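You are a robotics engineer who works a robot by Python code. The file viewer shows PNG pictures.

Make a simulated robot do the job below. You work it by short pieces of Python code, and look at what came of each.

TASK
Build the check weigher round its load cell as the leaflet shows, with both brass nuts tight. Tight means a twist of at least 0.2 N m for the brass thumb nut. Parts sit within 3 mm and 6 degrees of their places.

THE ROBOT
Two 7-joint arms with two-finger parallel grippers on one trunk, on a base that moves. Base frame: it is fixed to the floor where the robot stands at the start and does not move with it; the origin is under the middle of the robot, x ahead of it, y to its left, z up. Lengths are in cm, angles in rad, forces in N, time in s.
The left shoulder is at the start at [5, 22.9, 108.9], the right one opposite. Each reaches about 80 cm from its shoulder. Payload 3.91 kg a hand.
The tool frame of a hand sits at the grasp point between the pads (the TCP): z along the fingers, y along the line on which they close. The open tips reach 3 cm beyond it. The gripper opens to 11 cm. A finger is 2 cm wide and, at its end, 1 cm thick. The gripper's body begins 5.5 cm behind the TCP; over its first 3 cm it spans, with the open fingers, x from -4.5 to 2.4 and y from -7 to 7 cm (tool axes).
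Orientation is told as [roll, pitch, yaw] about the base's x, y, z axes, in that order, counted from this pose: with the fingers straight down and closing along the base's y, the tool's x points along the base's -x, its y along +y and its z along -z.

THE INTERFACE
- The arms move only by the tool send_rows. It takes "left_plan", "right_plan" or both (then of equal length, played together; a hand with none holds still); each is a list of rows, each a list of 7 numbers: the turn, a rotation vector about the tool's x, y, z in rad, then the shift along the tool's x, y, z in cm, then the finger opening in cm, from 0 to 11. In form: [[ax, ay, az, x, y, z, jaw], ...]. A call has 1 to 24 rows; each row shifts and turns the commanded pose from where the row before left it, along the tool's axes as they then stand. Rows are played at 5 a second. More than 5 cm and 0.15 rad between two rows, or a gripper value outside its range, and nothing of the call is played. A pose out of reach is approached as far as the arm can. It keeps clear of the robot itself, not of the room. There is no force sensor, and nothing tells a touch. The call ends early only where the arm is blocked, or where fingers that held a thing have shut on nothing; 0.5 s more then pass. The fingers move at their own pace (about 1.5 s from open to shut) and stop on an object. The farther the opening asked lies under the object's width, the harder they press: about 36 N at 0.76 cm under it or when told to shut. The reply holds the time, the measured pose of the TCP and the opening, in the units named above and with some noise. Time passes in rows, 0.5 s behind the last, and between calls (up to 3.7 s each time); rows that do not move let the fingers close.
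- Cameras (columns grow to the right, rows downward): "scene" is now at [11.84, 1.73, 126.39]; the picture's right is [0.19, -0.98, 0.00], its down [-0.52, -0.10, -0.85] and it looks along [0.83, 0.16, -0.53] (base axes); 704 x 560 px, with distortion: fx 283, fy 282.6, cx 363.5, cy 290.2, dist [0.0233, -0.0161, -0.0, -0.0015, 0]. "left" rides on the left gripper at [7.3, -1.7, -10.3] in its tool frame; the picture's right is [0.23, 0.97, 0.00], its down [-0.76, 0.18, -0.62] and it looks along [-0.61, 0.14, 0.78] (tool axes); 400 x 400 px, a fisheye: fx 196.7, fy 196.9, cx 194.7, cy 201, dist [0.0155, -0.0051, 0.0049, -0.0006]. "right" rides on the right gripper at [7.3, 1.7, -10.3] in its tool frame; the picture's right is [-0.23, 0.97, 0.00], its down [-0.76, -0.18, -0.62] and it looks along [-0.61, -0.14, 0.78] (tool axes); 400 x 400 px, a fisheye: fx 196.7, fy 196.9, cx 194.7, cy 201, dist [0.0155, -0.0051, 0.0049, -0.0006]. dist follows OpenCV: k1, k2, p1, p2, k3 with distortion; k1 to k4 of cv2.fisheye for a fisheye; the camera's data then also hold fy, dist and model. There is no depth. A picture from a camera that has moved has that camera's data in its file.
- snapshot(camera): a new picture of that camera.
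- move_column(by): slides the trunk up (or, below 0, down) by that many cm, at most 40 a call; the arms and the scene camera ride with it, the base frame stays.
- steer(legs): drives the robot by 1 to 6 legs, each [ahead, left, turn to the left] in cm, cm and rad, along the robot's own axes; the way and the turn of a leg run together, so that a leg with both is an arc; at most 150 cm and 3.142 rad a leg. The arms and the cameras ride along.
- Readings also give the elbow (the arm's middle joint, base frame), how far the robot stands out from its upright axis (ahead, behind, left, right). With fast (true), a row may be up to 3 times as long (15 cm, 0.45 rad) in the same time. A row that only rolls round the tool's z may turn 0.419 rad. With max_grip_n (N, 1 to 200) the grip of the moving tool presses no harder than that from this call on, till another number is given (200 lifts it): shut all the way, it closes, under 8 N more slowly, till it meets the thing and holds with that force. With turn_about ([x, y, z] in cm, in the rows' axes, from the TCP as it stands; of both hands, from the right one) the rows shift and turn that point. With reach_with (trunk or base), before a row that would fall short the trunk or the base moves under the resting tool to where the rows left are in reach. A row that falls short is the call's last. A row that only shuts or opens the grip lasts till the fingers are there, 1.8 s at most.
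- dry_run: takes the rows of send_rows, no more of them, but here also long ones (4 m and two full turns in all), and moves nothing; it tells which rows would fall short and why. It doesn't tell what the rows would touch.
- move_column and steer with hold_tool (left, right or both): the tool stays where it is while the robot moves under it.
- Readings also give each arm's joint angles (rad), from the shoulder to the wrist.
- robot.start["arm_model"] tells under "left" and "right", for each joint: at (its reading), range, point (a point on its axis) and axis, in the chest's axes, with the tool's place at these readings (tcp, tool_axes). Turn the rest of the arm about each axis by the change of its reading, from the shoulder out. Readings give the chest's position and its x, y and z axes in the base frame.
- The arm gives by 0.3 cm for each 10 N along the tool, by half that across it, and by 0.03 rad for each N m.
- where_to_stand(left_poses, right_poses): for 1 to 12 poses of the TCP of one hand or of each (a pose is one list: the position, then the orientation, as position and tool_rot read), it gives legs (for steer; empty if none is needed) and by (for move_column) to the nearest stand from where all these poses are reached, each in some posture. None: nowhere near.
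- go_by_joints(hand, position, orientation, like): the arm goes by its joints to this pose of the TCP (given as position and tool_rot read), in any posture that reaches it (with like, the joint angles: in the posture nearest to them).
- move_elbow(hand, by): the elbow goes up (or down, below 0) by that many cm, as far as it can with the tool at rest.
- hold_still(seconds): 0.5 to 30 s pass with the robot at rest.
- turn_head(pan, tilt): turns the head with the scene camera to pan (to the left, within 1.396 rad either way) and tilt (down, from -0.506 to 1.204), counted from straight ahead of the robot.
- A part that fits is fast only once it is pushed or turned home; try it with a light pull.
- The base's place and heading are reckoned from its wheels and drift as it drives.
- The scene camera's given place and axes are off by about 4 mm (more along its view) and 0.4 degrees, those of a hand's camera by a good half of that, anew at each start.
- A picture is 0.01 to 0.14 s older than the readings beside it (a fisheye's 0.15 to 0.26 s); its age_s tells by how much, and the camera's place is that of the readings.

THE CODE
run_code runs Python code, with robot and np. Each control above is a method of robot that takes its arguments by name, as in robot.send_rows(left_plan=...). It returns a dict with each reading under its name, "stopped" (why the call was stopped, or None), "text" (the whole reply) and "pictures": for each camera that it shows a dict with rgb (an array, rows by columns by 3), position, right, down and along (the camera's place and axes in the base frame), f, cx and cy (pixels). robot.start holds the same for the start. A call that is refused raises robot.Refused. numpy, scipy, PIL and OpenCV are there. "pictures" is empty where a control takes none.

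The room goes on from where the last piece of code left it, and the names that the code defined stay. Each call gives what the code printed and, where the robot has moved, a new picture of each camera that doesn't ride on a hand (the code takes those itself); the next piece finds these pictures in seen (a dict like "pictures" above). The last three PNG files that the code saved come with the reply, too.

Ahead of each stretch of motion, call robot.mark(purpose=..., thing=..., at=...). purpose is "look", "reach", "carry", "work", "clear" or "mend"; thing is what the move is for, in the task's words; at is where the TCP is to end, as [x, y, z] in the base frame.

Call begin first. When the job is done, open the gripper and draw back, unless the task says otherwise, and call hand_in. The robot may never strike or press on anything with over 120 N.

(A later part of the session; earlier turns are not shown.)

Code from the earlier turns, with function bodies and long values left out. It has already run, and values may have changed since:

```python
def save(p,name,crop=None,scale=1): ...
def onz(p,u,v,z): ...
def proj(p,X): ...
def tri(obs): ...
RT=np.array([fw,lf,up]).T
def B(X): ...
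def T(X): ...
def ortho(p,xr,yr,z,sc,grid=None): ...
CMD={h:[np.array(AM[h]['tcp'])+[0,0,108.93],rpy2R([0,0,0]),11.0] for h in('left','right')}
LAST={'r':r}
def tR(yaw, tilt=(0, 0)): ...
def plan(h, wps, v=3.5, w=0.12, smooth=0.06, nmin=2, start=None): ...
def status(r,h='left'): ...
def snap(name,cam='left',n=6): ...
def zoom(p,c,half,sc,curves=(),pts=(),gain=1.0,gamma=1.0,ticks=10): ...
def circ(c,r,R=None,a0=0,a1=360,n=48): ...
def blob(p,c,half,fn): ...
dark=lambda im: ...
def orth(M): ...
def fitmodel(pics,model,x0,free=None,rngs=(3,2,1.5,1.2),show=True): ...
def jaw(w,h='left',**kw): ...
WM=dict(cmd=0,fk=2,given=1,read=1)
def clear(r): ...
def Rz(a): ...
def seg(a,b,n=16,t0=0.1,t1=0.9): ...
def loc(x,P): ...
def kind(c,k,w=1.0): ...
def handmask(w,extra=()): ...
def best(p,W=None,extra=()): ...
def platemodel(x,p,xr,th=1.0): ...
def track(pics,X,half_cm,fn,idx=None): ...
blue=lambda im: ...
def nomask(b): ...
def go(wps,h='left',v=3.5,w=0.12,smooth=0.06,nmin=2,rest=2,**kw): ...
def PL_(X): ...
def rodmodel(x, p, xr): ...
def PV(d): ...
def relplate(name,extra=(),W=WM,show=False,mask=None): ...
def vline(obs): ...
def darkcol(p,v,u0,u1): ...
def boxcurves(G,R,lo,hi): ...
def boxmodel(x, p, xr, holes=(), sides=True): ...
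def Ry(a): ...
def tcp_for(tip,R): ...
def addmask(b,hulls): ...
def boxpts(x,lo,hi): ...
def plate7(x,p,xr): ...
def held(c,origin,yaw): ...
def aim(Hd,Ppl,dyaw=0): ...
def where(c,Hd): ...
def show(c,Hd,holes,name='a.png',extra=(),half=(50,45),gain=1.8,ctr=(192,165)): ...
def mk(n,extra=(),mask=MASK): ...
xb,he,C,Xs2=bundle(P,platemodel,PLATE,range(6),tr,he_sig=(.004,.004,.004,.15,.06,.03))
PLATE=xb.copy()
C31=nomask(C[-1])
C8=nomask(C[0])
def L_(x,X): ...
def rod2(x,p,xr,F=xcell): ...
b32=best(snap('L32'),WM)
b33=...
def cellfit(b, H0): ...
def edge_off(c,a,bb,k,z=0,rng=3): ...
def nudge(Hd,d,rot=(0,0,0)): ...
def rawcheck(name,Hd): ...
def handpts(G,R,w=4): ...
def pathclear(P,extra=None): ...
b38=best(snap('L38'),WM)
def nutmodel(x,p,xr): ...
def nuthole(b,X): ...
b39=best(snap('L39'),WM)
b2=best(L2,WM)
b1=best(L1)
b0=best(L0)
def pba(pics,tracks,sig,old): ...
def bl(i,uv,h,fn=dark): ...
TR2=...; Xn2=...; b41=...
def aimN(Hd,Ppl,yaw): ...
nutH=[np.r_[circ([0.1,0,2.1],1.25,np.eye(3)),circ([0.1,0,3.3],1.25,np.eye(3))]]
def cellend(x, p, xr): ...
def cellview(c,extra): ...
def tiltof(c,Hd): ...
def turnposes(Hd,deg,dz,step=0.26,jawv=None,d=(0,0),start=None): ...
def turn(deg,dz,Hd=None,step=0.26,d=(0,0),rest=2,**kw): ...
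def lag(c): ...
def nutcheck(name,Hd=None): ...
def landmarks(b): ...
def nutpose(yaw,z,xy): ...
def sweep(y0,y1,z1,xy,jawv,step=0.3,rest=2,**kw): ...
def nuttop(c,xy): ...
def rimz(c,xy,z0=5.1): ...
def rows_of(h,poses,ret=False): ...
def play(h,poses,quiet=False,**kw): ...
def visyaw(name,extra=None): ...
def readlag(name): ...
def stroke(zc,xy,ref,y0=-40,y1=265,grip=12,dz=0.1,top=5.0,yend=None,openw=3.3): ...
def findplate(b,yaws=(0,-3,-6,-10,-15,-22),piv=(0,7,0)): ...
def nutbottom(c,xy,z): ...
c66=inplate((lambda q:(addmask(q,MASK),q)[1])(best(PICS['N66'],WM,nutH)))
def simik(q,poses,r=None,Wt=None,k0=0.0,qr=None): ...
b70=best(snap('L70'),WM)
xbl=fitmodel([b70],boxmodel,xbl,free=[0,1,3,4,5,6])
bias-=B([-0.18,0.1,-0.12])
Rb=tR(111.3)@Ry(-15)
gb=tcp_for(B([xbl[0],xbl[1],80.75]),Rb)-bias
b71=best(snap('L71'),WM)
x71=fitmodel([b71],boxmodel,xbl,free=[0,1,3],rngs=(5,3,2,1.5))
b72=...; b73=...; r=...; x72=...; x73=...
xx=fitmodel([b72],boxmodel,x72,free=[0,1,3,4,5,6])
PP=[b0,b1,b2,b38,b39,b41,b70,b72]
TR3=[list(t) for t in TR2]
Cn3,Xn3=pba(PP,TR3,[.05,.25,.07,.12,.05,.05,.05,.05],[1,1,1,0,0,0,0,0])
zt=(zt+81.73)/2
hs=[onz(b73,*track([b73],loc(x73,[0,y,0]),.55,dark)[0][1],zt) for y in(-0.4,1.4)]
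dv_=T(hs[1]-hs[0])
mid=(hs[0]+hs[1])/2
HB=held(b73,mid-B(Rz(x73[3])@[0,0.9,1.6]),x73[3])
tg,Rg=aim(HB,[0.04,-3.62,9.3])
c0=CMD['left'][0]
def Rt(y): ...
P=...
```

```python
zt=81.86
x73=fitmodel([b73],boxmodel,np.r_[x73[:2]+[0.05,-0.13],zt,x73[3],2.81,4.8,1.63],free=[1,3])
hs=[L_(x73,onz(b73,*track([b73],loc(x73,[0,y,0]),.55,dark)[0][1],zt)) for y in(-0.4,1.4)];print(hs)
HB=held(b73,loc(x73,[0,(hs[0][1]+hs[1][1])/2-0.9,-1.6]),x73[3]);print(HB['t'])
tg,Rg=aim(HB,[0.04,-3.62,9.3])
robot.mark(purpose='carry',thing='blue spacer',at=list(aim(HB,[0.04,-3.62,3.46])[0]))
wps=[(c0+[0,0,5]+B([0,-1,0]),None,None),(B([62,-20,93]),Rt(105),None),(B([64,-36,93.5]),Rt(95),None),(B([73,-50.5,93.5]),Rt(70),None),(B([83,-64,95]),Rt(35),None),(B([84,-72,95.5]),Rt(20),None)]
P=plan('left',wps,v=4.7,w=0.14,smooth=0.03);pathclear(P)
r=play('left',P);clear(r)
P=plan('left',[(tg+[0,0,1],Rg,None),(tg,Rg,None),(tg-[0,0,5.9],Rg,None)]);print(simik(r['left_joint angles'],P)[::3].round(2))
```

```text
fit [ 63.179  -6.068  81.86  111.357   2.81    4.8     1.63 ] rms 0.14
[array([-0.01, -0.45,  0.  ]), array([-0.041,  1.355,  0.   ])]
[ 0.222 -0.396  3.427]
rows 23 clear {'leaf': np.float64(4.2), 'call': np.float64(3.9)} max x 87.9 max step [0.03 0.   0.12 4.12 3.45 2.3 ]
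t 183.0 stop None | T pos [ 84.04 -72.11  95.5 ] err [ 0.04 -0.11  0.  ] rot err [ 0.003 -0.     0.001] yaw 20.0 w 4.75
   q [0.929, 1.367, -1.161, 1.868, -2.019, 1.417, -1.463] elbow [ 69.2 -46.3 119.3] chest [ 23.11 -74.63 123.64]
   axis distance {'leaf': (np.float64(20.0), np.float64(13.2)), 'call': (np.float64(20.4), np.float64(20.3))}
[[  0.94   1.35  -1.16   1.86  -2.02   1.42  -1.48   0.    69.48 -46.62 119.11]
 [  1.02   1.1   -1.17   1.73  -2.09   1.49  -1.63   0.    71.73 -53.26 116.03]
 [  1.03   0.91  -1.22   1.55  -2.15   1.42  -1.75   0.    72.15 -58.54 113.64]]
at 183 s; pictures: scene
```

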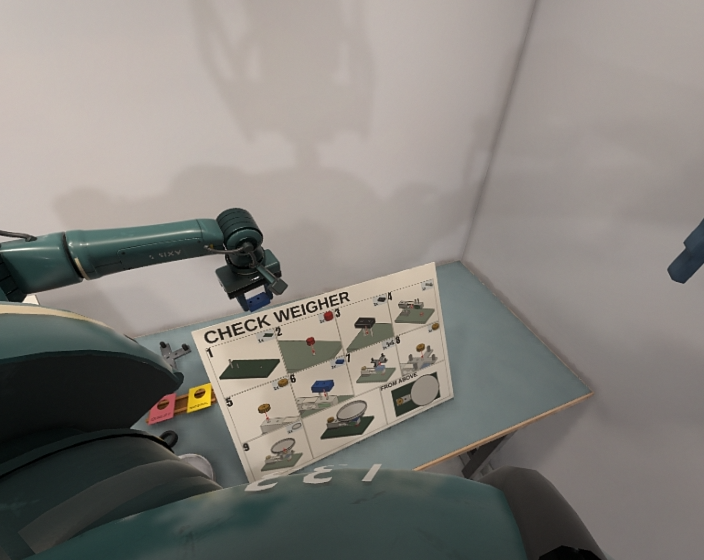

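```python
r=robot.move_elbow(hand='left',by=11);status(r)
r=go([(tg+[0,0,1],Rg,None),(tg-[0,0,.3],Rg,None)],v=3,rest=3);clear(r)
blH=[np.array([[a,b,c] for a in(-1.4,1.4) for b in(-2.0,2.8) for c in(0,1.6)])@HB['R'].T+HB['t']]
MASK=[boxpts(PLATE,(-1.4,-5.7,0),(1.4,8.5,3.5)),boxpts(PLATE,(-.4,-4,3.4),(.4,-1.5,6.8)),boxpts(PLATE,(-1.2,5.8,3.4),(1.2,8.2,4.8))]
c74=relplate('L74',blH,mask=MASK,show=True);where(c74,HB);where(c74['raw'],HB)
def celltop(x,p,xr):  # stud-2 x,y (plate frame), z top, yaw, edge growth
    F=np.r_[T(loc(PLATE,x[:3])),PLATE[3]+x[3]];w=1.3+x[4]
    return [loc(F,seg([-w,-1.8,0],[-w,11.8,0],60,0,1)),loc(F,seg([w,-1.8,0],[w,9,0],50,0,1)),loc(F,seg([-1.1,-2.0-x[4],0],[1.1,-2.0-x[4],0],14,0,1))]
xe2=fitmodel([cellview(c74,blH)],celltop,[0.04,-3.6,3.46,0,0.01],free=[0,1,3,4])
fitmodel([cellview(c66,nutH)],celltop,[0.04,-3.6,3.46,0,0.01],free=[0,1,3,4])
def studs(xe): return [circ(loc(PLATE,[xe[0],xe[1]+y,z]),rr) for y,z,rr in((0,3.46,.3),(0,6.66,.3),(1.8,3.46,.25),(1.8,5.8,.25))]
show(c74,HB,[(0,0,1.6,.33),(0,1.8,1.6,.3)],extra=studs(xe2)+celltop(xe2,c74,xe2),gain=1.3,ctr=(195,155))
```

```text
t 185.2 stop None | T pos [ 84.02 -72.08  95.49] err [ 0.02 -0.08 -0.01] rot err [ 0.001 -0.001  0.001] yaw 20.0 w 4.75
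   q [2.114, 1.272, -2.541, 1.869, -1.836, 1.138, -1.354] elbow [ 70.7 -48.4 127.6] chest [ 23.1  -74.62 123.58]
t 187.5 stop None | T pos [ 84.11 -87.74  93.76] err [-0.1   0.01 -0.09] rot err [ 0.002 -0.007  0.003] yaw -1.4 w 4.75
   q [1.669, 0.892, -2.086, 1.58, -1.803, 1.11, -1.583] elbow [ 73.8 -60.8 124.8] chest [ 23.13 -74.53 123.75]
   axis distance {'leaf': (np.float64(18.1), np.float64(12.8)), 'call': (np.float64(29.3), np.float64(29.3))}
fit [ 84.995 -84.525  81.498  -1.489  11.     19.   ] rms 0.18
L74 plate [ 84.995 -84.525  81.498  -1.489] G-cmd [-0.008  0.023 -0.046] | G in plate [-0.708 -3.219 12.311] vis-cmd [-0.081 -0.006 -0.055]
   part at [-0.017 -3.619  8.948] rot deg [ 0.13 -0.4   0.22]
   part at [ 0.055 -3.59   8.957] rot deg [ 0.13 -0.4   0.16]
fit [ 0.028 -3.621  3.46  -0.011  0.033] rms 0.17
fit [ 0.033 -3.687  3.46  -0.014  0.027] rms 0.19
at 188 s; pictures: scene, a.png
```

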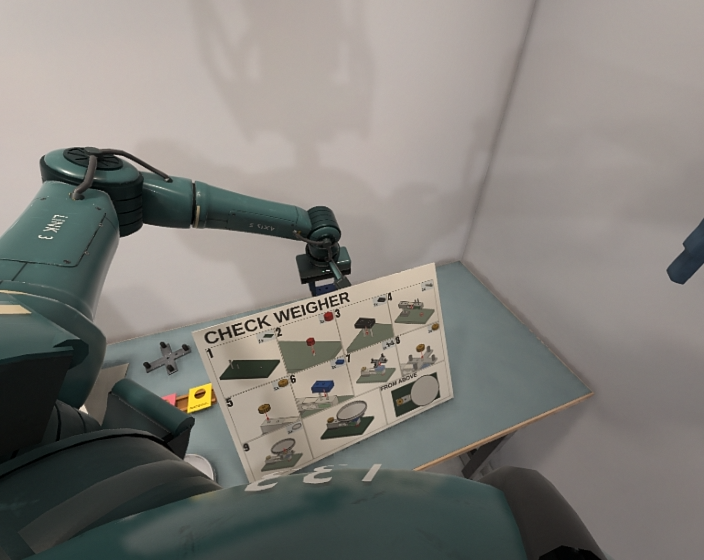

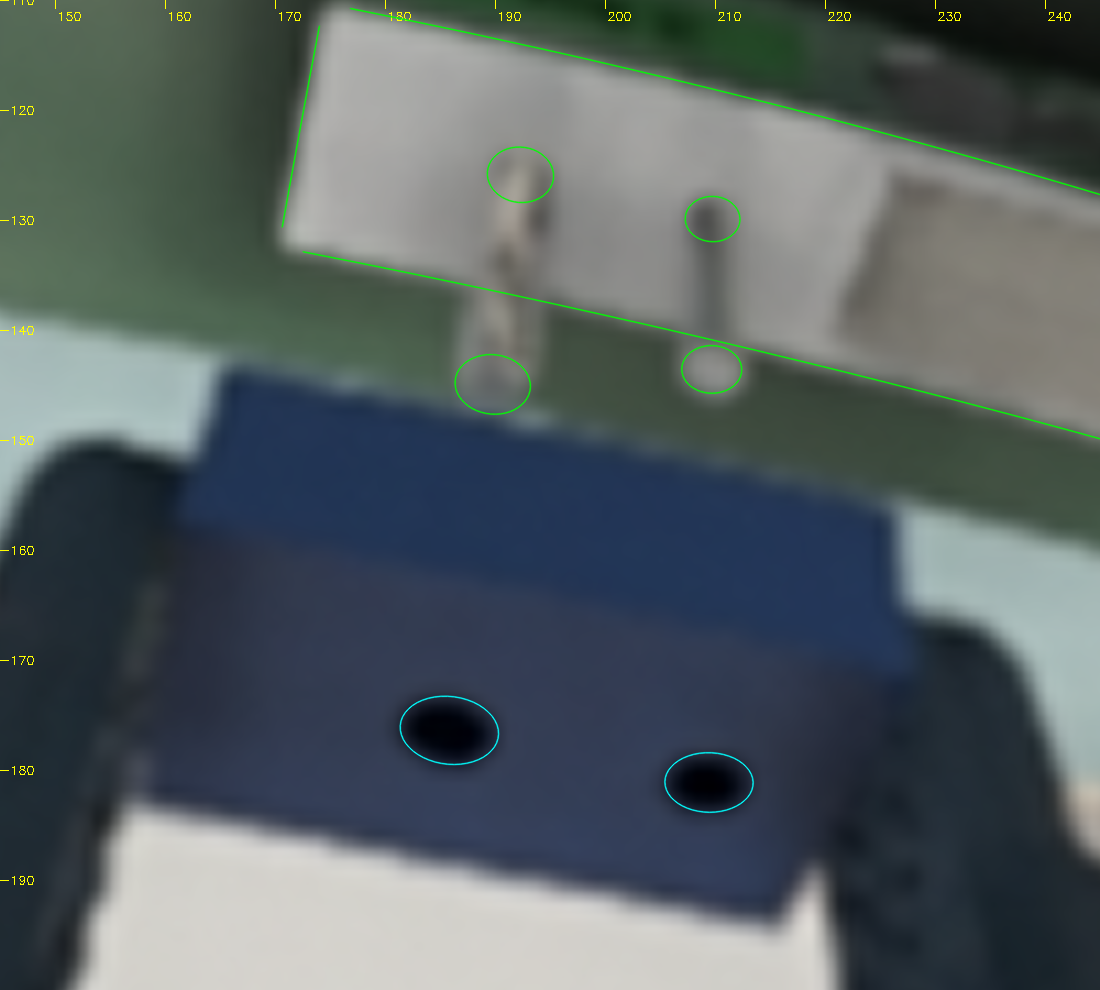

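```python
g,Rn=nudge(HB,[0.045,0.02,0],(-0.1,0.3,-0.15))
r=go([(g-[0,0,1.75],Rn,None)],v=0.9)
c75=relplate('L75',blH,mask=MASK);o,a=where(c75,HB);xe2=fitmodel([cellview(c75,blH)],celltop,xe2,free=[0,1,3,4])
d=np.clip(xe2[:2]+[0,0.02]-o[:2],-.1,.1);print('trim',d)
g=CMD['left'][0]+PV([d[0],d[1],0])
r=go([(g-[0,0,.2],None,None),(g-[0,0,1.05],None,None)],v=0.35)
c76=relplate('L76',blH,mask=MASK);o2,a=where(c76,HB)
show(c76,HB,[(0,0,1.6,.33),(0,1.8,1.6,.3)],extra=studs(xe2),gain=1.3)
if o[2]-o2[2]>0.92:
    r=go([(CMD['left'][0]-[0,0,1.0],None,None)],v=0.4)
    c77=relplate('L77',blH,mask=MASK);o3,a=where(c77,HB)
    show(c77,HB,[(0,0,1.6,.33),(0,1.8,1.6,.3)],'b.png',extra=studs(xe2),gain=1.3)
```

```text
t 188.8 stop None | T pos [ 84.31 -87.66  91.99] err [ 0.02  0.06 -0.11] rot err [-0.001 -0.002  0.002] yaw -1.5 w 4.75
   q [1.628, 0.881, -2.087, 1.548, -1.806, 1.072, -1.595] elbow [ 74.2 -61.3 123.9] chest [ 23.14 -74.54 123.75]
L75 plate [ 85.    -84.523  81.517  -1.385] G-cmd [ 0.054  0.049 -0.052] | G in plate [-0.589 -3.16  10.535] vis-cmd [-0.031  0.02  -0.081]
   part at [ 0.064 -3.576  7.166] rot deg [-0.06  0.2  -0.16]
fit [ 0.014 -3.635  3.46  -0.015  0.032] rms 0.17
trim [-0.049 -0.04 ]
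t 190.3 stop None | T pos [ 84.28 -87.66  90.97] err [ 0.04  0.09 -0.09] rot err [ 0.001 -0.002  0.003] yaw -1.5 w 4.75
   q [1.604, 0.869, -2.089, 1.531, -1.817, 1.052, -1.587] elbow [ 73.8 -61.6 123.3] chest [ 23.13 -74.53 123.75]
L76 plate [ 85.021 -84.528  81.522  -1.347] G-cmd [ 0.05   0.036 -0.084] | G in plate [-0.664 -3.204  9.452] vis-cmd [-0.058  0.013 -0.118]
   part at [-0.01  -3.62   6.083] rot deg [-0.07  0.19 -0.17]
t 191.6 stop None | T pos [ 84.24 -87.85  90.02] err [ 0.01 -0.11 -0.04] rot err [-0.001 -0.002  0.002] yaw -1.5 w 4.75
   q [1.583, 0.86, -2.091, 1.517, -1.826, 1.035, -1.581] elbow [ 73.8 -61.8 123. ] chest [ 23.13 -74.53 123.75]
L77 plate [ 85.035 -84.536  81.517  -1.346] G-cmd [ 0.037  0.007 -0.001] | G in plate [-0.687 -3.222  8.538] vis-cmd [-0.084 -0.009 -0.03 ]
   part at [-0.033 -3.636  5.169] rot deg [-0.04  0.19 -0.12]
at 192 s; pictures: scene, a.png, b.png
```

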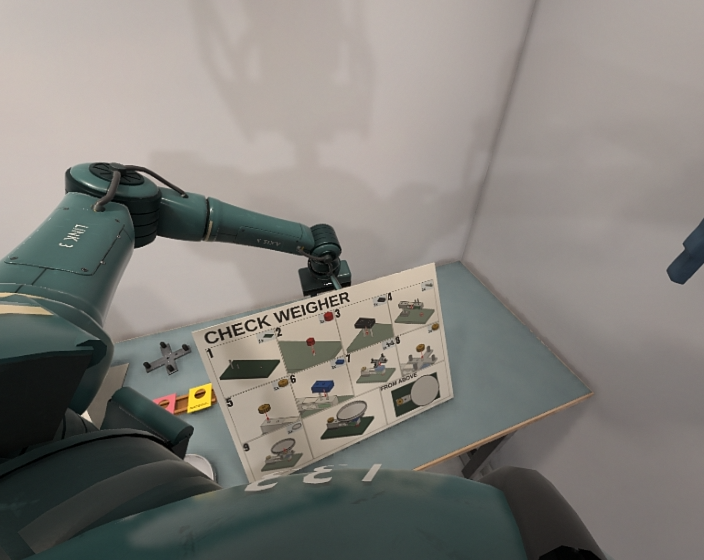

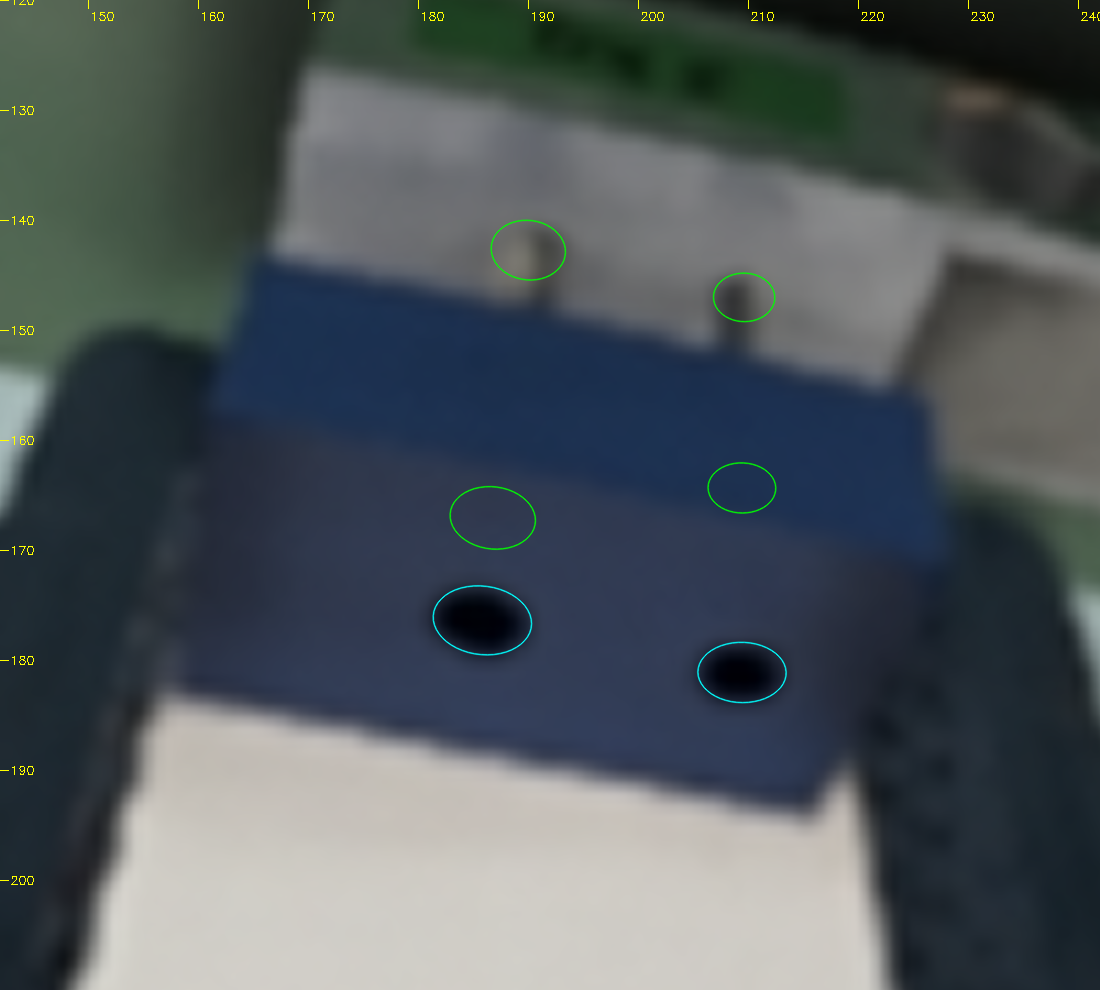

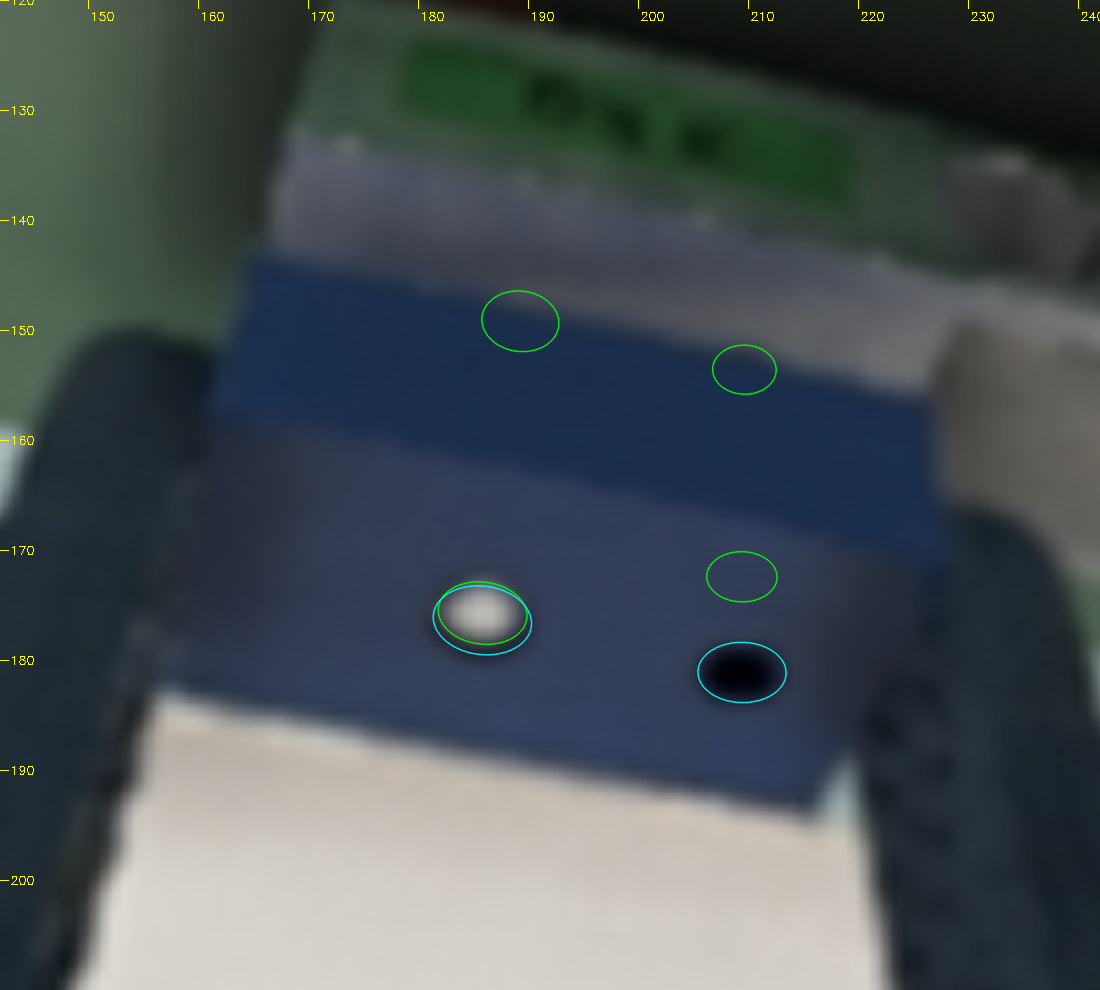

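```python
robot.mark(purpose='work',thing='blue spacer',at=list(CMD['left'][0]-[0,0,1.7]))
r=go([(CMD['left'][0]+PV([0.02,0,0])-[0,0,o3[2]-3.46+0.15],None,None)],v=0.6)
c78=relplate('L78',blH,mask=MASK);o4,a=where(c78,HB)
show(c78,HB,[(0,0,1.6,.33),(0,1.8,1.6,.3)],'b.png',extra=studs(xe2),gain=1.3)
VS=[C31,nomask(b32),nomask(b33)]
save(np.hstack([ortho(c,(80,92),(-54.5,-42.5),80.8,55,1) for c in (C31,nomask(b32))]),'a.png')
S1_=tri([(c,*track([c],Xs2[2],.5,dark)[0][1]) for c in(C31,b32,C8,c66)]);S2_=tri([(c,*track([c],Xs2[3],.5,dark)[0][1]) for c in(C31,b32,C8,c66)]);print(T(S1_[0]),S1_[1],T(S2_[0]),S2_[1])
print('call leaflet foot',T(onz(C31,31.5,208,80.2)),T(onz(C31,8,80,80.2)))
```

```text
t 193.1 stop None | T pos [ 84.17 -87.71  88.52] err [-0.08  0.04  0.32] rot err [ 0.002 -0.004  0.004] yaw -1.5 w 4.75
   q [1.546, 0.84, -2.094, 1.485, -1.84, 1.007, -1.573] elbow [ 74.  -62.3 122.2] chest [ 22.98 -74.59 123.7 ]
L78 plate [ 84.944 -84.577  81.502  -1.463] G-cmd [-0.044 -0.056  0.288] | G in plate [-0.651 -3.244  6.987] vis-cmd [-0.068 -0.032  0.274]
   part at [ 0.012 -3.65   3.619] rot deg [0.07 0.05 0.06]
[ 86.054 -48.308  80.746] [array([-0.4, -0.2]), array([-0.,  0.]), array([-0.2, -0.4]), array([0. , 0.5])] [ 86.591 -50.042  80.735] [array([-0.1, -0.1]), array([ 0.3, -0. ]), array([ 0. , -0.3]), array([-0.1,  0.5])]
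call leaflet foot [ 68.655 -38.672  80.2  ] [ 87.646 -39.476  80.2  ]
at 193 s; pictures: scene, b.png, a.png
```

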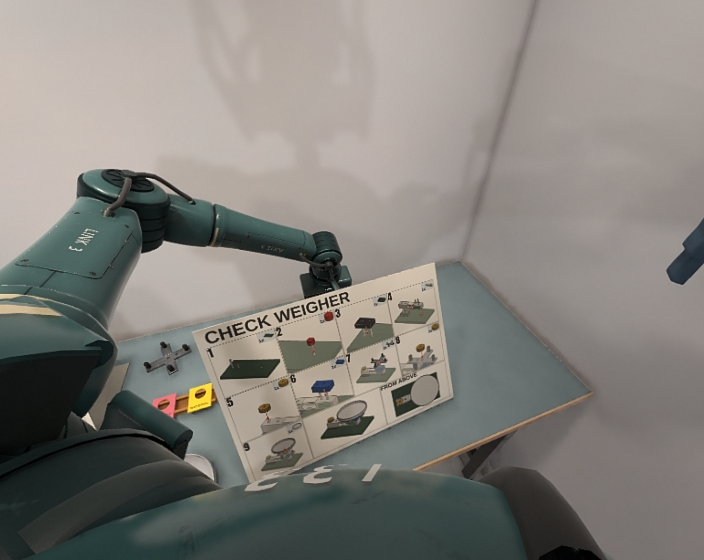

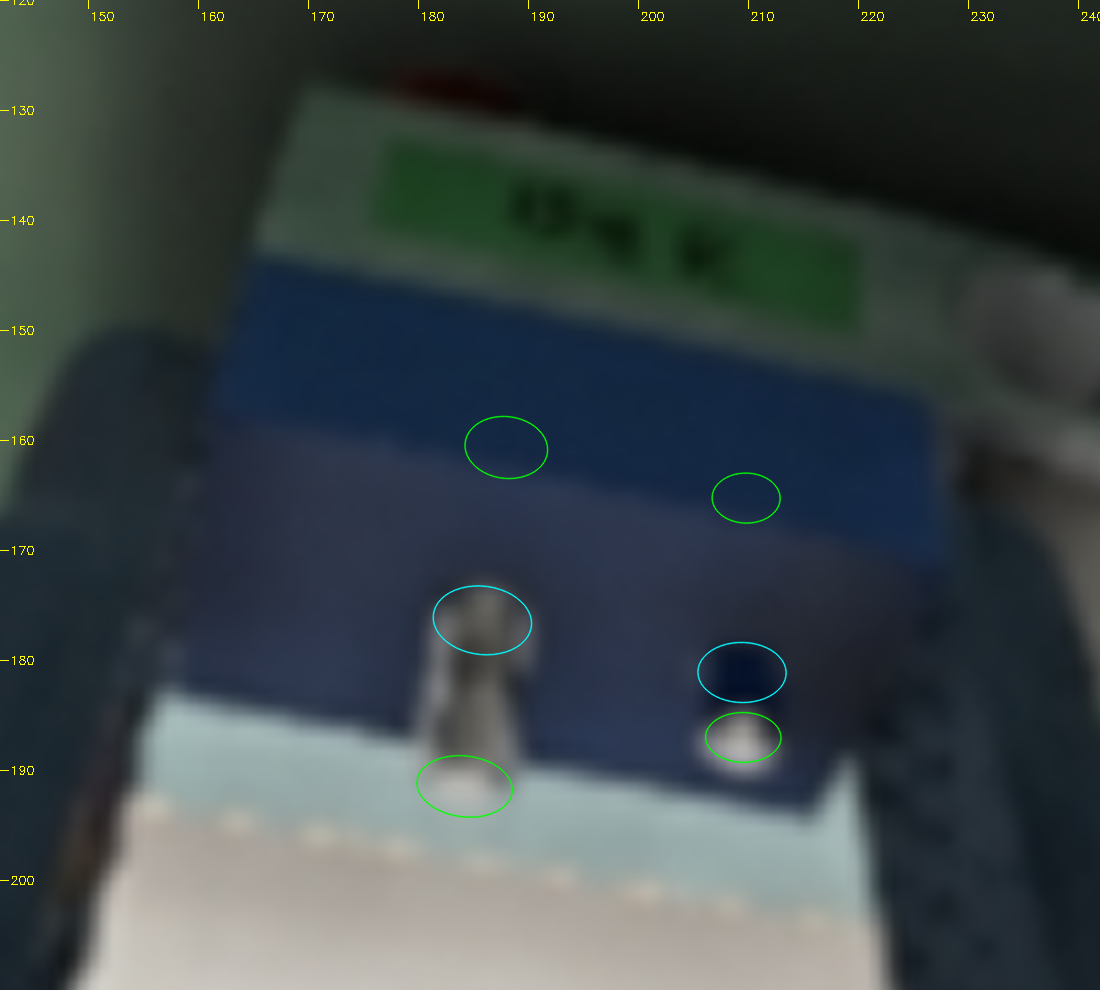

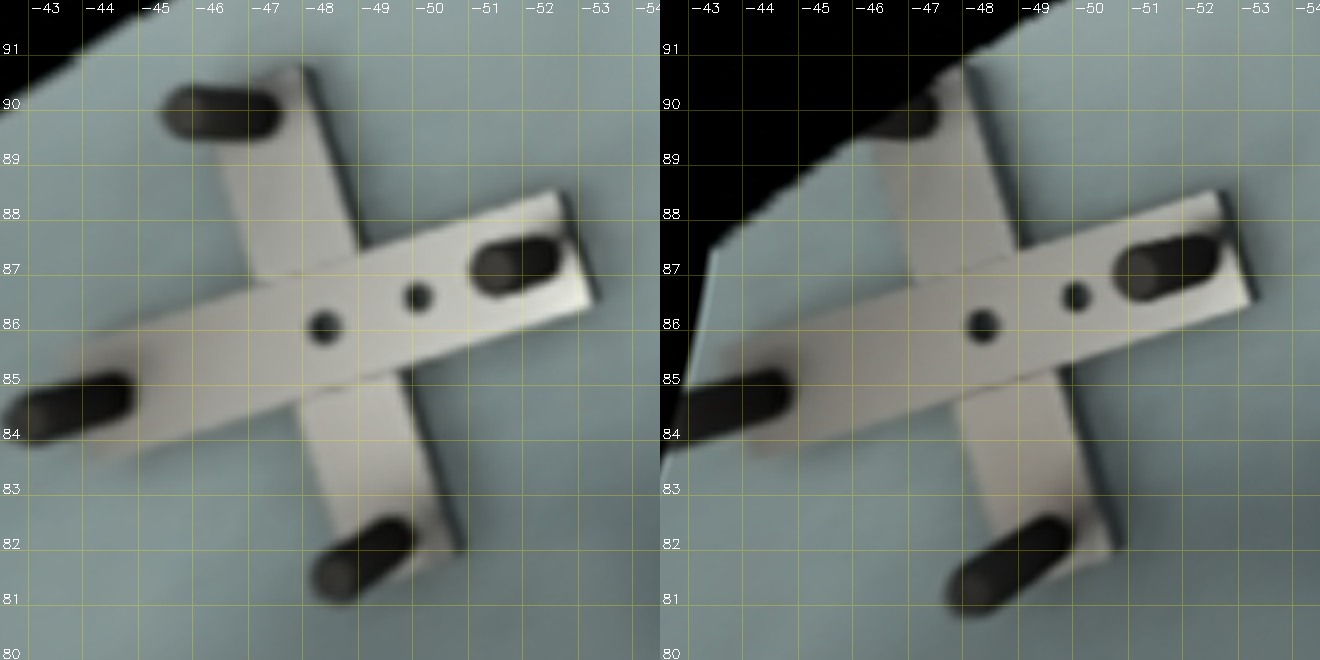

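```python
robot.mark(purpose='clear',thing='blue spacer',at=list(CMD['left'][0]+[0,0,5]))
c0=CMD['left'][0]+[0,0,0.3];Rn=CMD['left'][1]
r=play('left',[(c0,Rn,0.0),(c0,Rn,6.0)],quiet=True)
MASK.append(boxpts(PLATE,(-1.4,-5.7,3.4),(1.4,-0.8,5.2)))
c79=relplate('L79',mask=MASK);xq=fitmodel([c79],boxmodel,np.r_[T(loc(PLATE,[0.02,-3.23,5.15])),PLATE[3],2.81,4.8,1.62],free=[1,2,3]);print('blue top',PL_(B(xq[:3])))
SP=(S1_[0]);Rs=tR(17.2);gs=np.r_[SP[:2],83.35]
robot.mark(purpose='reach',thing='spider',at=list(gs))
P=plan('left',[(c0+[0,0,5.2],tR(0)@Ry(-11),7.0),(B([85,-66,94.5]),tR(10)@Ry(-4),10),(gs+[0,0,9]+B([0,-3,0]),Rs,10.7),(gs+[0,0,3.6],Rs,10.7)],v=4,smooth=0.04);pathclear(P)
print(simik(LAST['r']['left_joint angles'],P+[(gs,Rs,0)])[[-2,-1]].round(2))
r=play('left',P+[P[-1]]*3);clear(r)
b80=best(snap('L80'),WM);save(b80,'a.png',scale=3)
```

```text
L79 plate [ 84.926 -84.544  81.616  -1.437] G-cmd [ 0.128 -0.002 -0.02 ] | G in plate [-0.459 -3.216  6.866] vis-cmd [ 0.12  -0.01  -0.148]
fit [ 84.857 -87.782  86.638  -1.426   2.81    4.8     1.62 ] rms 0.00
blue top [ 0.02 -3.23  5.15]
rows 17 clear {'leaf': np.float64(5.1), 'call': np.float64(4.4)} max x 91.3 max step [0.01 0.03 0.03 1.05 3.44 2.04]
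[[  1.7    1.73  -2.27   1.44  -1.51   1.    -2.35   0.    62.78 -38.18 122.08]
 [  1.65   1.62  -2.41   1.36  -1.38   0.83  -2.39   0.    65.03 -40.22 122.28]]
t 198.0 stop None | T pos [ 86.2  -48.18  86.89] err [ 0.15  0.12 -0.06] rot err [-0.001 -0.002  0.002] yaw 17.4 w 10.71
   q [1.58, 1.724, -2.168, 1.44, -1.487, 0.988, -2.353] elbow [ 62.9 -38.2 122.2] chest [ 23.21 -74.59 123.49]
   axis distance {'leaf': (np.float64(25.2), np.float64(23.5)), 'call': (np.float64(26.2), np.float64(7.1))}
at 198 s; pictures: scene, a.png
```

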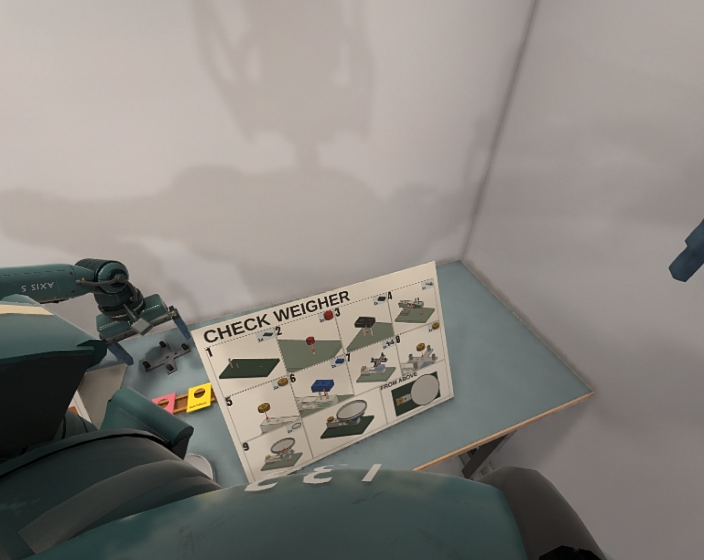

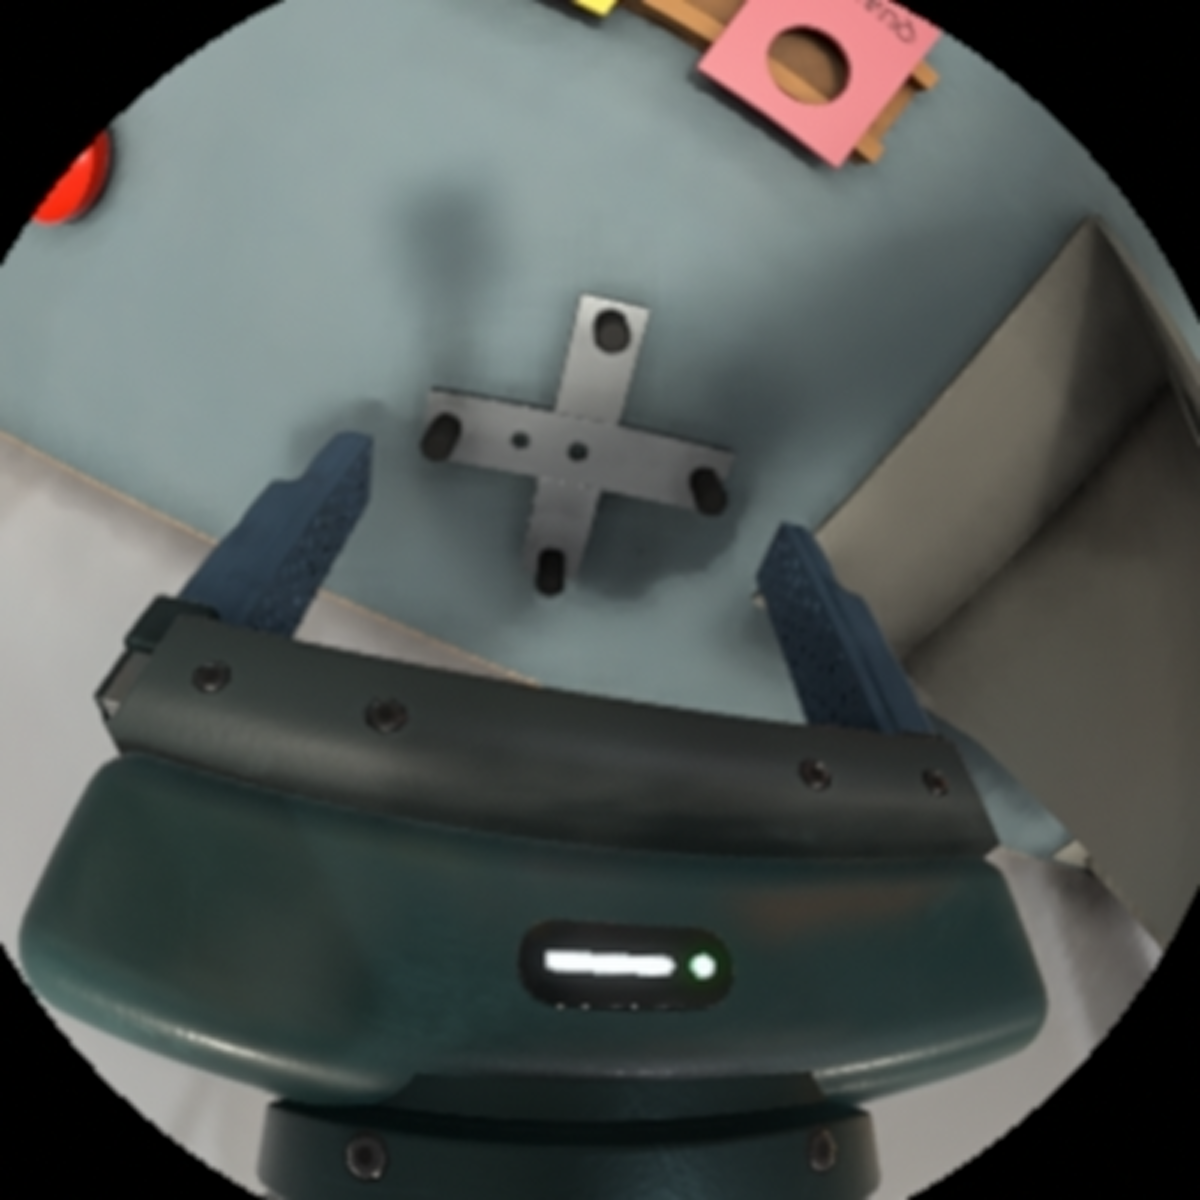

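```python
def spidermodel(x,p,xr):  # X,Y,Ztop,yaw (local +y = dowel side), half widths, half length, thickness
    a,b,l,h=x[4:8];c=Rz(xr[3]).T@(T(p['position'])-xr[:3]);out=[]
    E=[]
    for s1 in(1,-1):
        for s2 in(1,-1):
            E.append(([s1*a,s2*1.3],[s1*a,s2*3.3],[s1,0],xr[4]));E.append(([s1*1.4,s2*b],[s1*3.3,s2*b],[0,s2],xr[5]))
        E.append(([-.9,s1*l],[.9,s1*l],[0,s1],xr[6]));E.append(([s1*l,-.8],[s1*l,.8],[s1,0],xr[6]))
    for A_,B_,nrm,d in E:
        out.append(loc(x,seg(A_+[0],B_+[0],8,0,1)));o=c[:2]@nrm-d
        if o/np.hypot(o,c[2])**2*197*xr[7]>1.9: out.append(kind(loc(x,seg(A_+[-h/2],B_+[-h/2],8,0,1)),'ridge',0.5))
    return out
def spmask(b,x):
    q=dict(b);q['mask']=handmask(b['r']['left_width']);addmask(q,[np.r_[circ(loc(x,[u,v,0]),.45),circ(loc(x,[u,v,1.9]),.45)] for u,v in((4,0),(-4,0),(0,4),(0,-4))]);return q
xsp=np.array([86.05,-48.31,80.74,197.2,1.1,1.0,4.6,0.5])
xsp=fitmodel([spmask(c,xsp) for c in(b80,C31,b32)],spidermodel,xsp,rngs=(2.5,1.5,1.2))
x80=fitmodel([spmask(b80,xsp)],spidermodel,xsp,free=[0,1,3])
print(L_(x80,onz(b80,*track([b80],B(x80[:3]),.5,dark)[0][1],x80[2])),L_(x80,onz(b80,*track([b80],loc(x80,[0,1.8,0]),.5,dark)[0][1],x80[2])))
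bias=b80['G']-CMD['left'][0];print(T(bias))
Rs=tR(x80[3]-180-0.1);gs=np.r_[B(x80[:3])[:2],x80[2]-0.4+3.0]-bias
r=go([(gs+[0,0,2],Rs,10.7),(gs,Rs,10.7)],v=1.3);clear(r)
b81=best(snap('L81'),WM);x81=fitmodel([spmask(b81,x80)],spidermodel,x80,free=[0,1,3],rngs=(4,2.5,1.5));print(L_(x81,b81['G']))
save(zoom(b81,(192,165),(85,60),7,spidermodel(x81,b81,x81),gain=1.4,ticks=20),'a.png')
```

```text
fit [ 86.061 -48.317  80.701 197.554   1.099   0.983   4.753   0.385] rms 0.35
fit [ 86.092 -48.267  80.701 197.561   1.099   0.983   4.753   0.385] rms 0.21
[-0.01 -0.    0.  ] [-0.007  1.792  0.   ]
[ 0.098  0.088 -0.026]
t 199.5 stop None | T pos [ 86.03 -48.4   83.2 ] err [ 0.04 -0.04 -0.13] rot err [-0.001 -0.002 -0.002] yaw 17.4 w 10.71
   q [1.435, 1.62, -2.204, 1.363, -1.365, 0.822, -2.382] elbow [ 65.  -40.2 122.6] chest [ 23.22 -74.51 123.44]
   axis distance {'leaf': (np.float64(24.1), np.float64(22.8)), 'call': (np.float64(24.4), np.float64(6.9))}
fit [ 86.008 -48.28   80.701 197.6     1.099   0.983   4.753   0.385] rms 0.29
[-0.057  0.062  2.505]
at 200 s; pictures: scene, a.png
```

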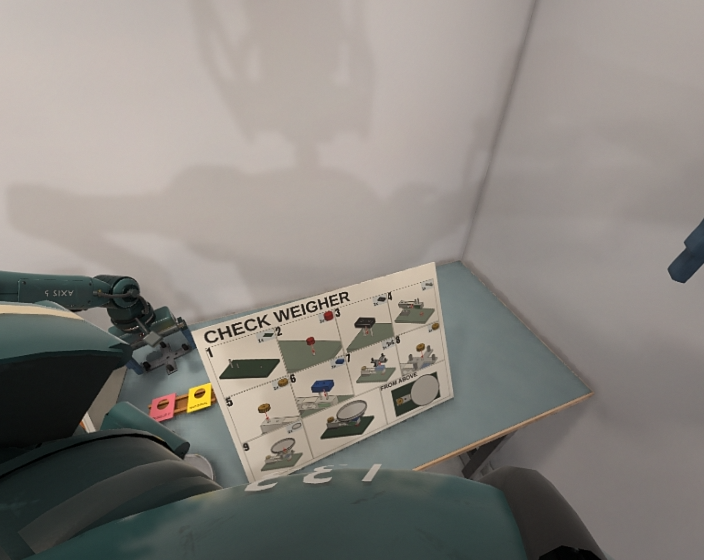

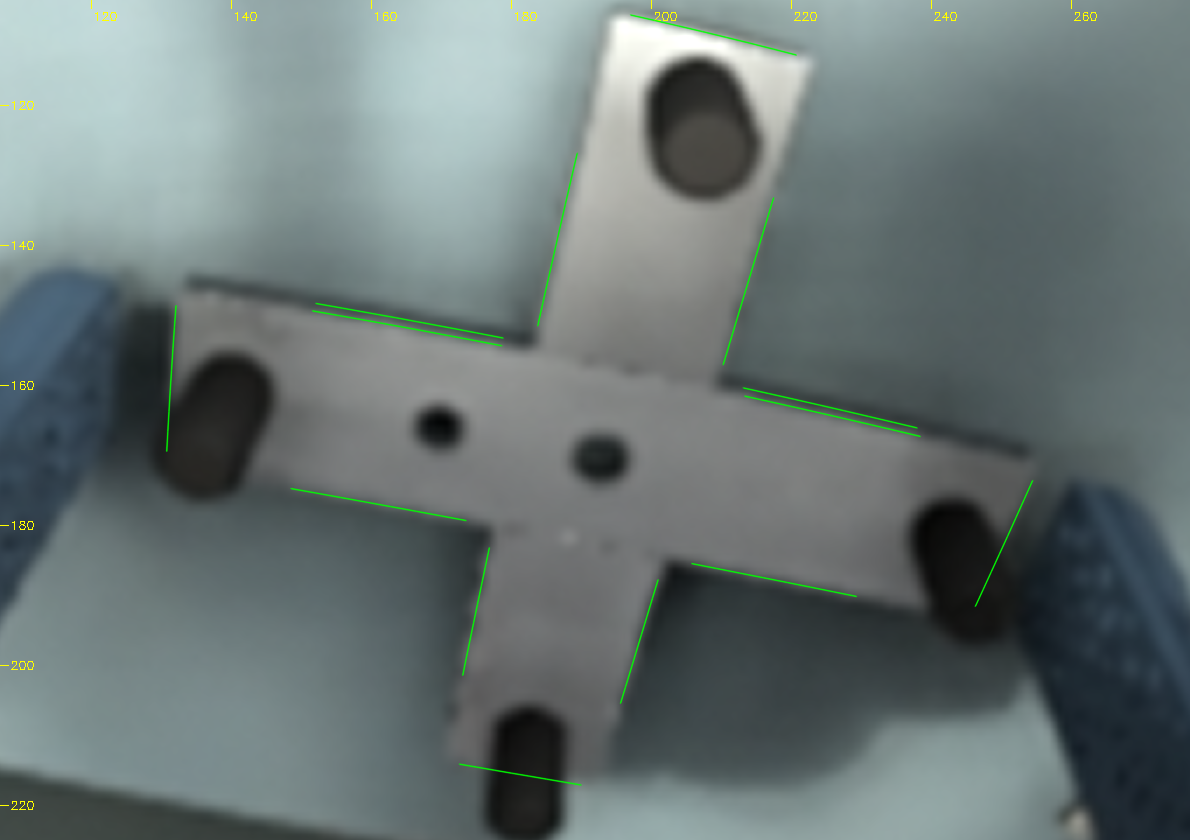

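```python
r=jaw(0,max_grip_n=25)
b82=best(snap('L82'),WM);x82=fitmodel([spmask(b82,x81)],spidermodel,x81,free=[0,1,3],rngs=(3,2,1.5))
hl=[L_(x82,onz(b82,*track([b82],loc(x82,[0,y,0]),.5,dark)[0][1],x82[2])) for y in(0,1.8)];print(hl)
ST=0.5
HS=held(b82,loc(x82,[(hl[0][0]+hl[1][0])/4,(hl[0][1]+hl[1][1]-1.8)/2,-ST]),x82[3]);print(HS)
uvS=[track([b82],loc(x82,[0,y,0]),.5,dark)[0][1] for y in(0,1.8)]
if 9.0<r['left_width']<9.8:
    tg,Rg=aim(HS,[0.02,-3.62,7.7])
    robot.mark(purpose='carry',thing='spider',at=list(aim(HS,[0.02,-3.62,5.15])[0]))
    c0=CMD['left'][0]
    P=plan('left',[(c0+[0,0,4]+B([0,-.5,0]),None,None),(B([85,-56,93]),tR(45),None),(B([84.5,-72,94.5]),tR(110),None),(tg+[0,0,1.5],Rg,None),(tg,Rg,None)],v=3.6,w=0.24,smooth=0.04);pathclear(P)
    r=play('left',P,fast=True);clear(r);r=robot.hold_still(seconds=0.6);status(r)
    spdH=[np.array([[a,b,c] for a in(-w1,w1) for b in np.linspace(-w2,w2,5) for c in(0,0.5)])@HS['R'].T+HS['t'] for w1,w2 in((1.1,4.75),(4.75,1.0))]+[np.r_[circ([u,v,0.5],.5,np.eye(3)),circ([u,v,2.4],.5,np.eye(3))]@HS['R'].T+HS['t'] for u,v in((4,0),(-4,0),(0,4),(0,-4))]
    c83=relplate('L83',spdH,mask=MASK,show=True);where(c83,HS);where(c83['raw'],HS)
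    print([blob(c83,u,6,dark)[0]-u for u in uvS])
    save(zoom(c83,(180,150),(130,85),5,platemodel(PLATE,c83,PLATE)+studs(xe2),gain=1.4,ticks=20),'a.png')
```

```text
t 200.5 stop None | T pos [ 86.03 -48.38  83.21] err [ 0.04 -0.02 -0.12] rot err [ 0.    -0.001 -0.002] yaw 17.4 w 9.55
   q [1.435, 1.62, -2.204, 1.363, -1.367, 0.824, -2.382] elbow [ 65.  -40.2 122.6] chest [ 23.23 -74.52 123.44]
fit [ 86.013 -48.343  80.701 197.255   1.099   0.983   4.753   0.385] rms 0.30
[array([-0.01,  0.  ,  0.  ]), array([-0.011,  1.781,  0.   ])]
{'t': array([ 0.068, -0.018,  3.008]), 'R': array([[ 1.   ,  0.002, -0.002],
       [ 0.002, -1.   , -0.   ],
       [-0.002,  0.   , -1.   ]])}
rows 19 clear {'leaf': np.float64(11.6), 'call': np.float64(5.2)} max x 95.2 max step [0.   0.   0.22 3.01 2.36 2.07]
t 204.8 stop None | T pos [ 84.93 -88.14  92.24] err [0.15 0.05 0.05] rot err [ 0.002 -0.002  0.003] yaw 178.8 w 9.54
   q [1.457, 0.86, -1.798, 1.307, -1.562, 1.251, 1.227] elbow [ 73.7 -61.7 120.6] chest [ 23.23 -74.51 123.41]
   axis distance {'leaf': (np.float64(14.6), np.float64(15.3)), 'call': (np.float64(27.6), np.float64(27.6))}
t 205.4 stop None | T pos [ 84.94 -88.16  92.22] err [0.16 0.03 0.03] rot err [ 0.002 -0.002  0.002] yaw 178.8 w 9.54
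   q [1.457, 0.859, -1.798, 1.306, -1.562, 1.251, 1.227] elbow [ 73.7 -61.7 120.6] chest [ 23.23 -74.52 123.41]
fit [ 85.108 -84.524  81.442  -0.787  11.     19.   ] rms 0.26
L83 plate [ 85.108 -84.524  81.442  -0.787] G-cmd [ 0.091  0.008 -0.101] | G in plate [-0.182 -3.657 10.649] vis-cmd [-0.14  -0.017 -0.054]
   part at [-0.115 -3.632  7.641] rot deg [ 0.14 -0.07 -0.56]
   part at [ 0.116 -3.6    7.595] rot deg [ 0.14 -0.07  0.08]
[array([-0.433,  1.63 ]), array([-0.192,  1.625])]
at 205 s; pictures: scene, a.png
```

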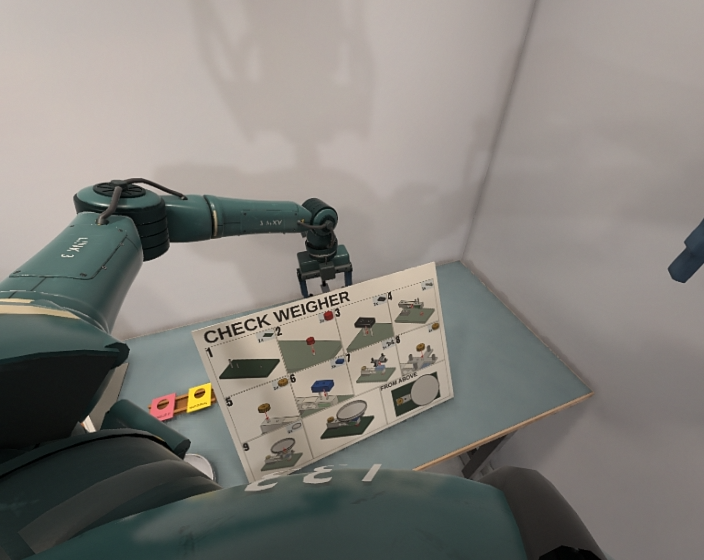

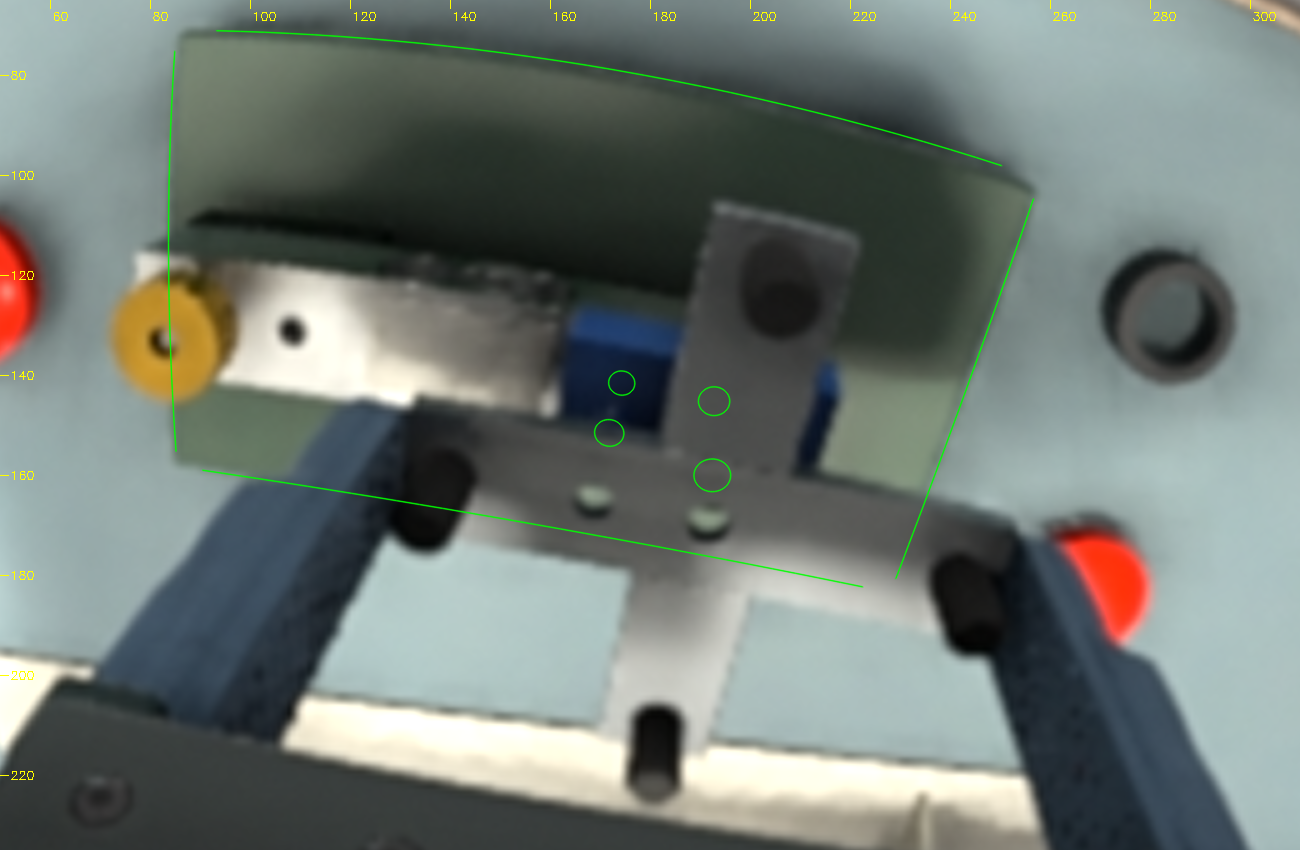

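```python
def spcheck(b):
    nb=nomask(b);ck=(-0.3,1,-1.2);bk=(-1,0,1)
    def eo(a,bb,z,k='grad',rng=2.5): return edge_off(nb,a,bb,k,z,rng)[0]
    print('blue top near edge x-1.4:',eo([1.5,-1.1],[1.5,-2.5],5.15)[0]-1.4,' bottom edge',eo([1.5,-1.1],[1.5,-2.5],3.52)[0]-1.4)
    print('blue ends -> stud y',eo([1.3,-0.8],[0.3,-0.8],5.15)[1]-2.8,eo([1.3,-5.6],[0.2,-5.6],5.15)[1]+2.0)
    print('cell edges',eo([1.4,4.0],[1.4,5.5],3.48)[0]-1.3,eo([-1.2,2],[-1.2,5.5],3.48)[0]+1.3,'hole',PL_(onz(nb,*track([nb],loc(PLATE,[0.1,4.8,3.48]),.55,dark)[0][1],PLATE[2]+3.48)))
    print('plate near edge',eo([-5.4,7.5],[-5.4,9],0)[0]+5.5,'ends',eo([1,9.5],[5,9.5],0,ck)[1],eo([-4,-9.5],[0,-9.5],0,ck)[1])
    o,a=where(b,HS)
    x=np.r_[T(b['G']+b['R']@(HS['t']+HS['R']@[0,0,ST])),PLATE[3]+a[2],x82[4:]];x2=fitmodel([spmask(b,x)],spidermodel,x,free=[0,1,3],show=False);print('slip',(x2-x)[:4])
spcheck(c83['raw'])
```

```text
blue top near edge x-1.4: 0.18200000000000016  bottom edge 0.2350000000000001
blue ends -> stud y -3.6109999999999998 -3.5490000000000004
cell edges 0.18100000000000005 0.17799999999999994 hole [0.177 4.808 3.48 ]
plate near edge 0.17499999999999982 ends 9.53 -9.469
   part at [ 0.116 -3.6    7.595] rot deg [ 0.14 -0.07  0.08]
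slip [ 0.033  0.055  0.    -0.103]
at 205 s; pictures: none, as the robot has not moved
```

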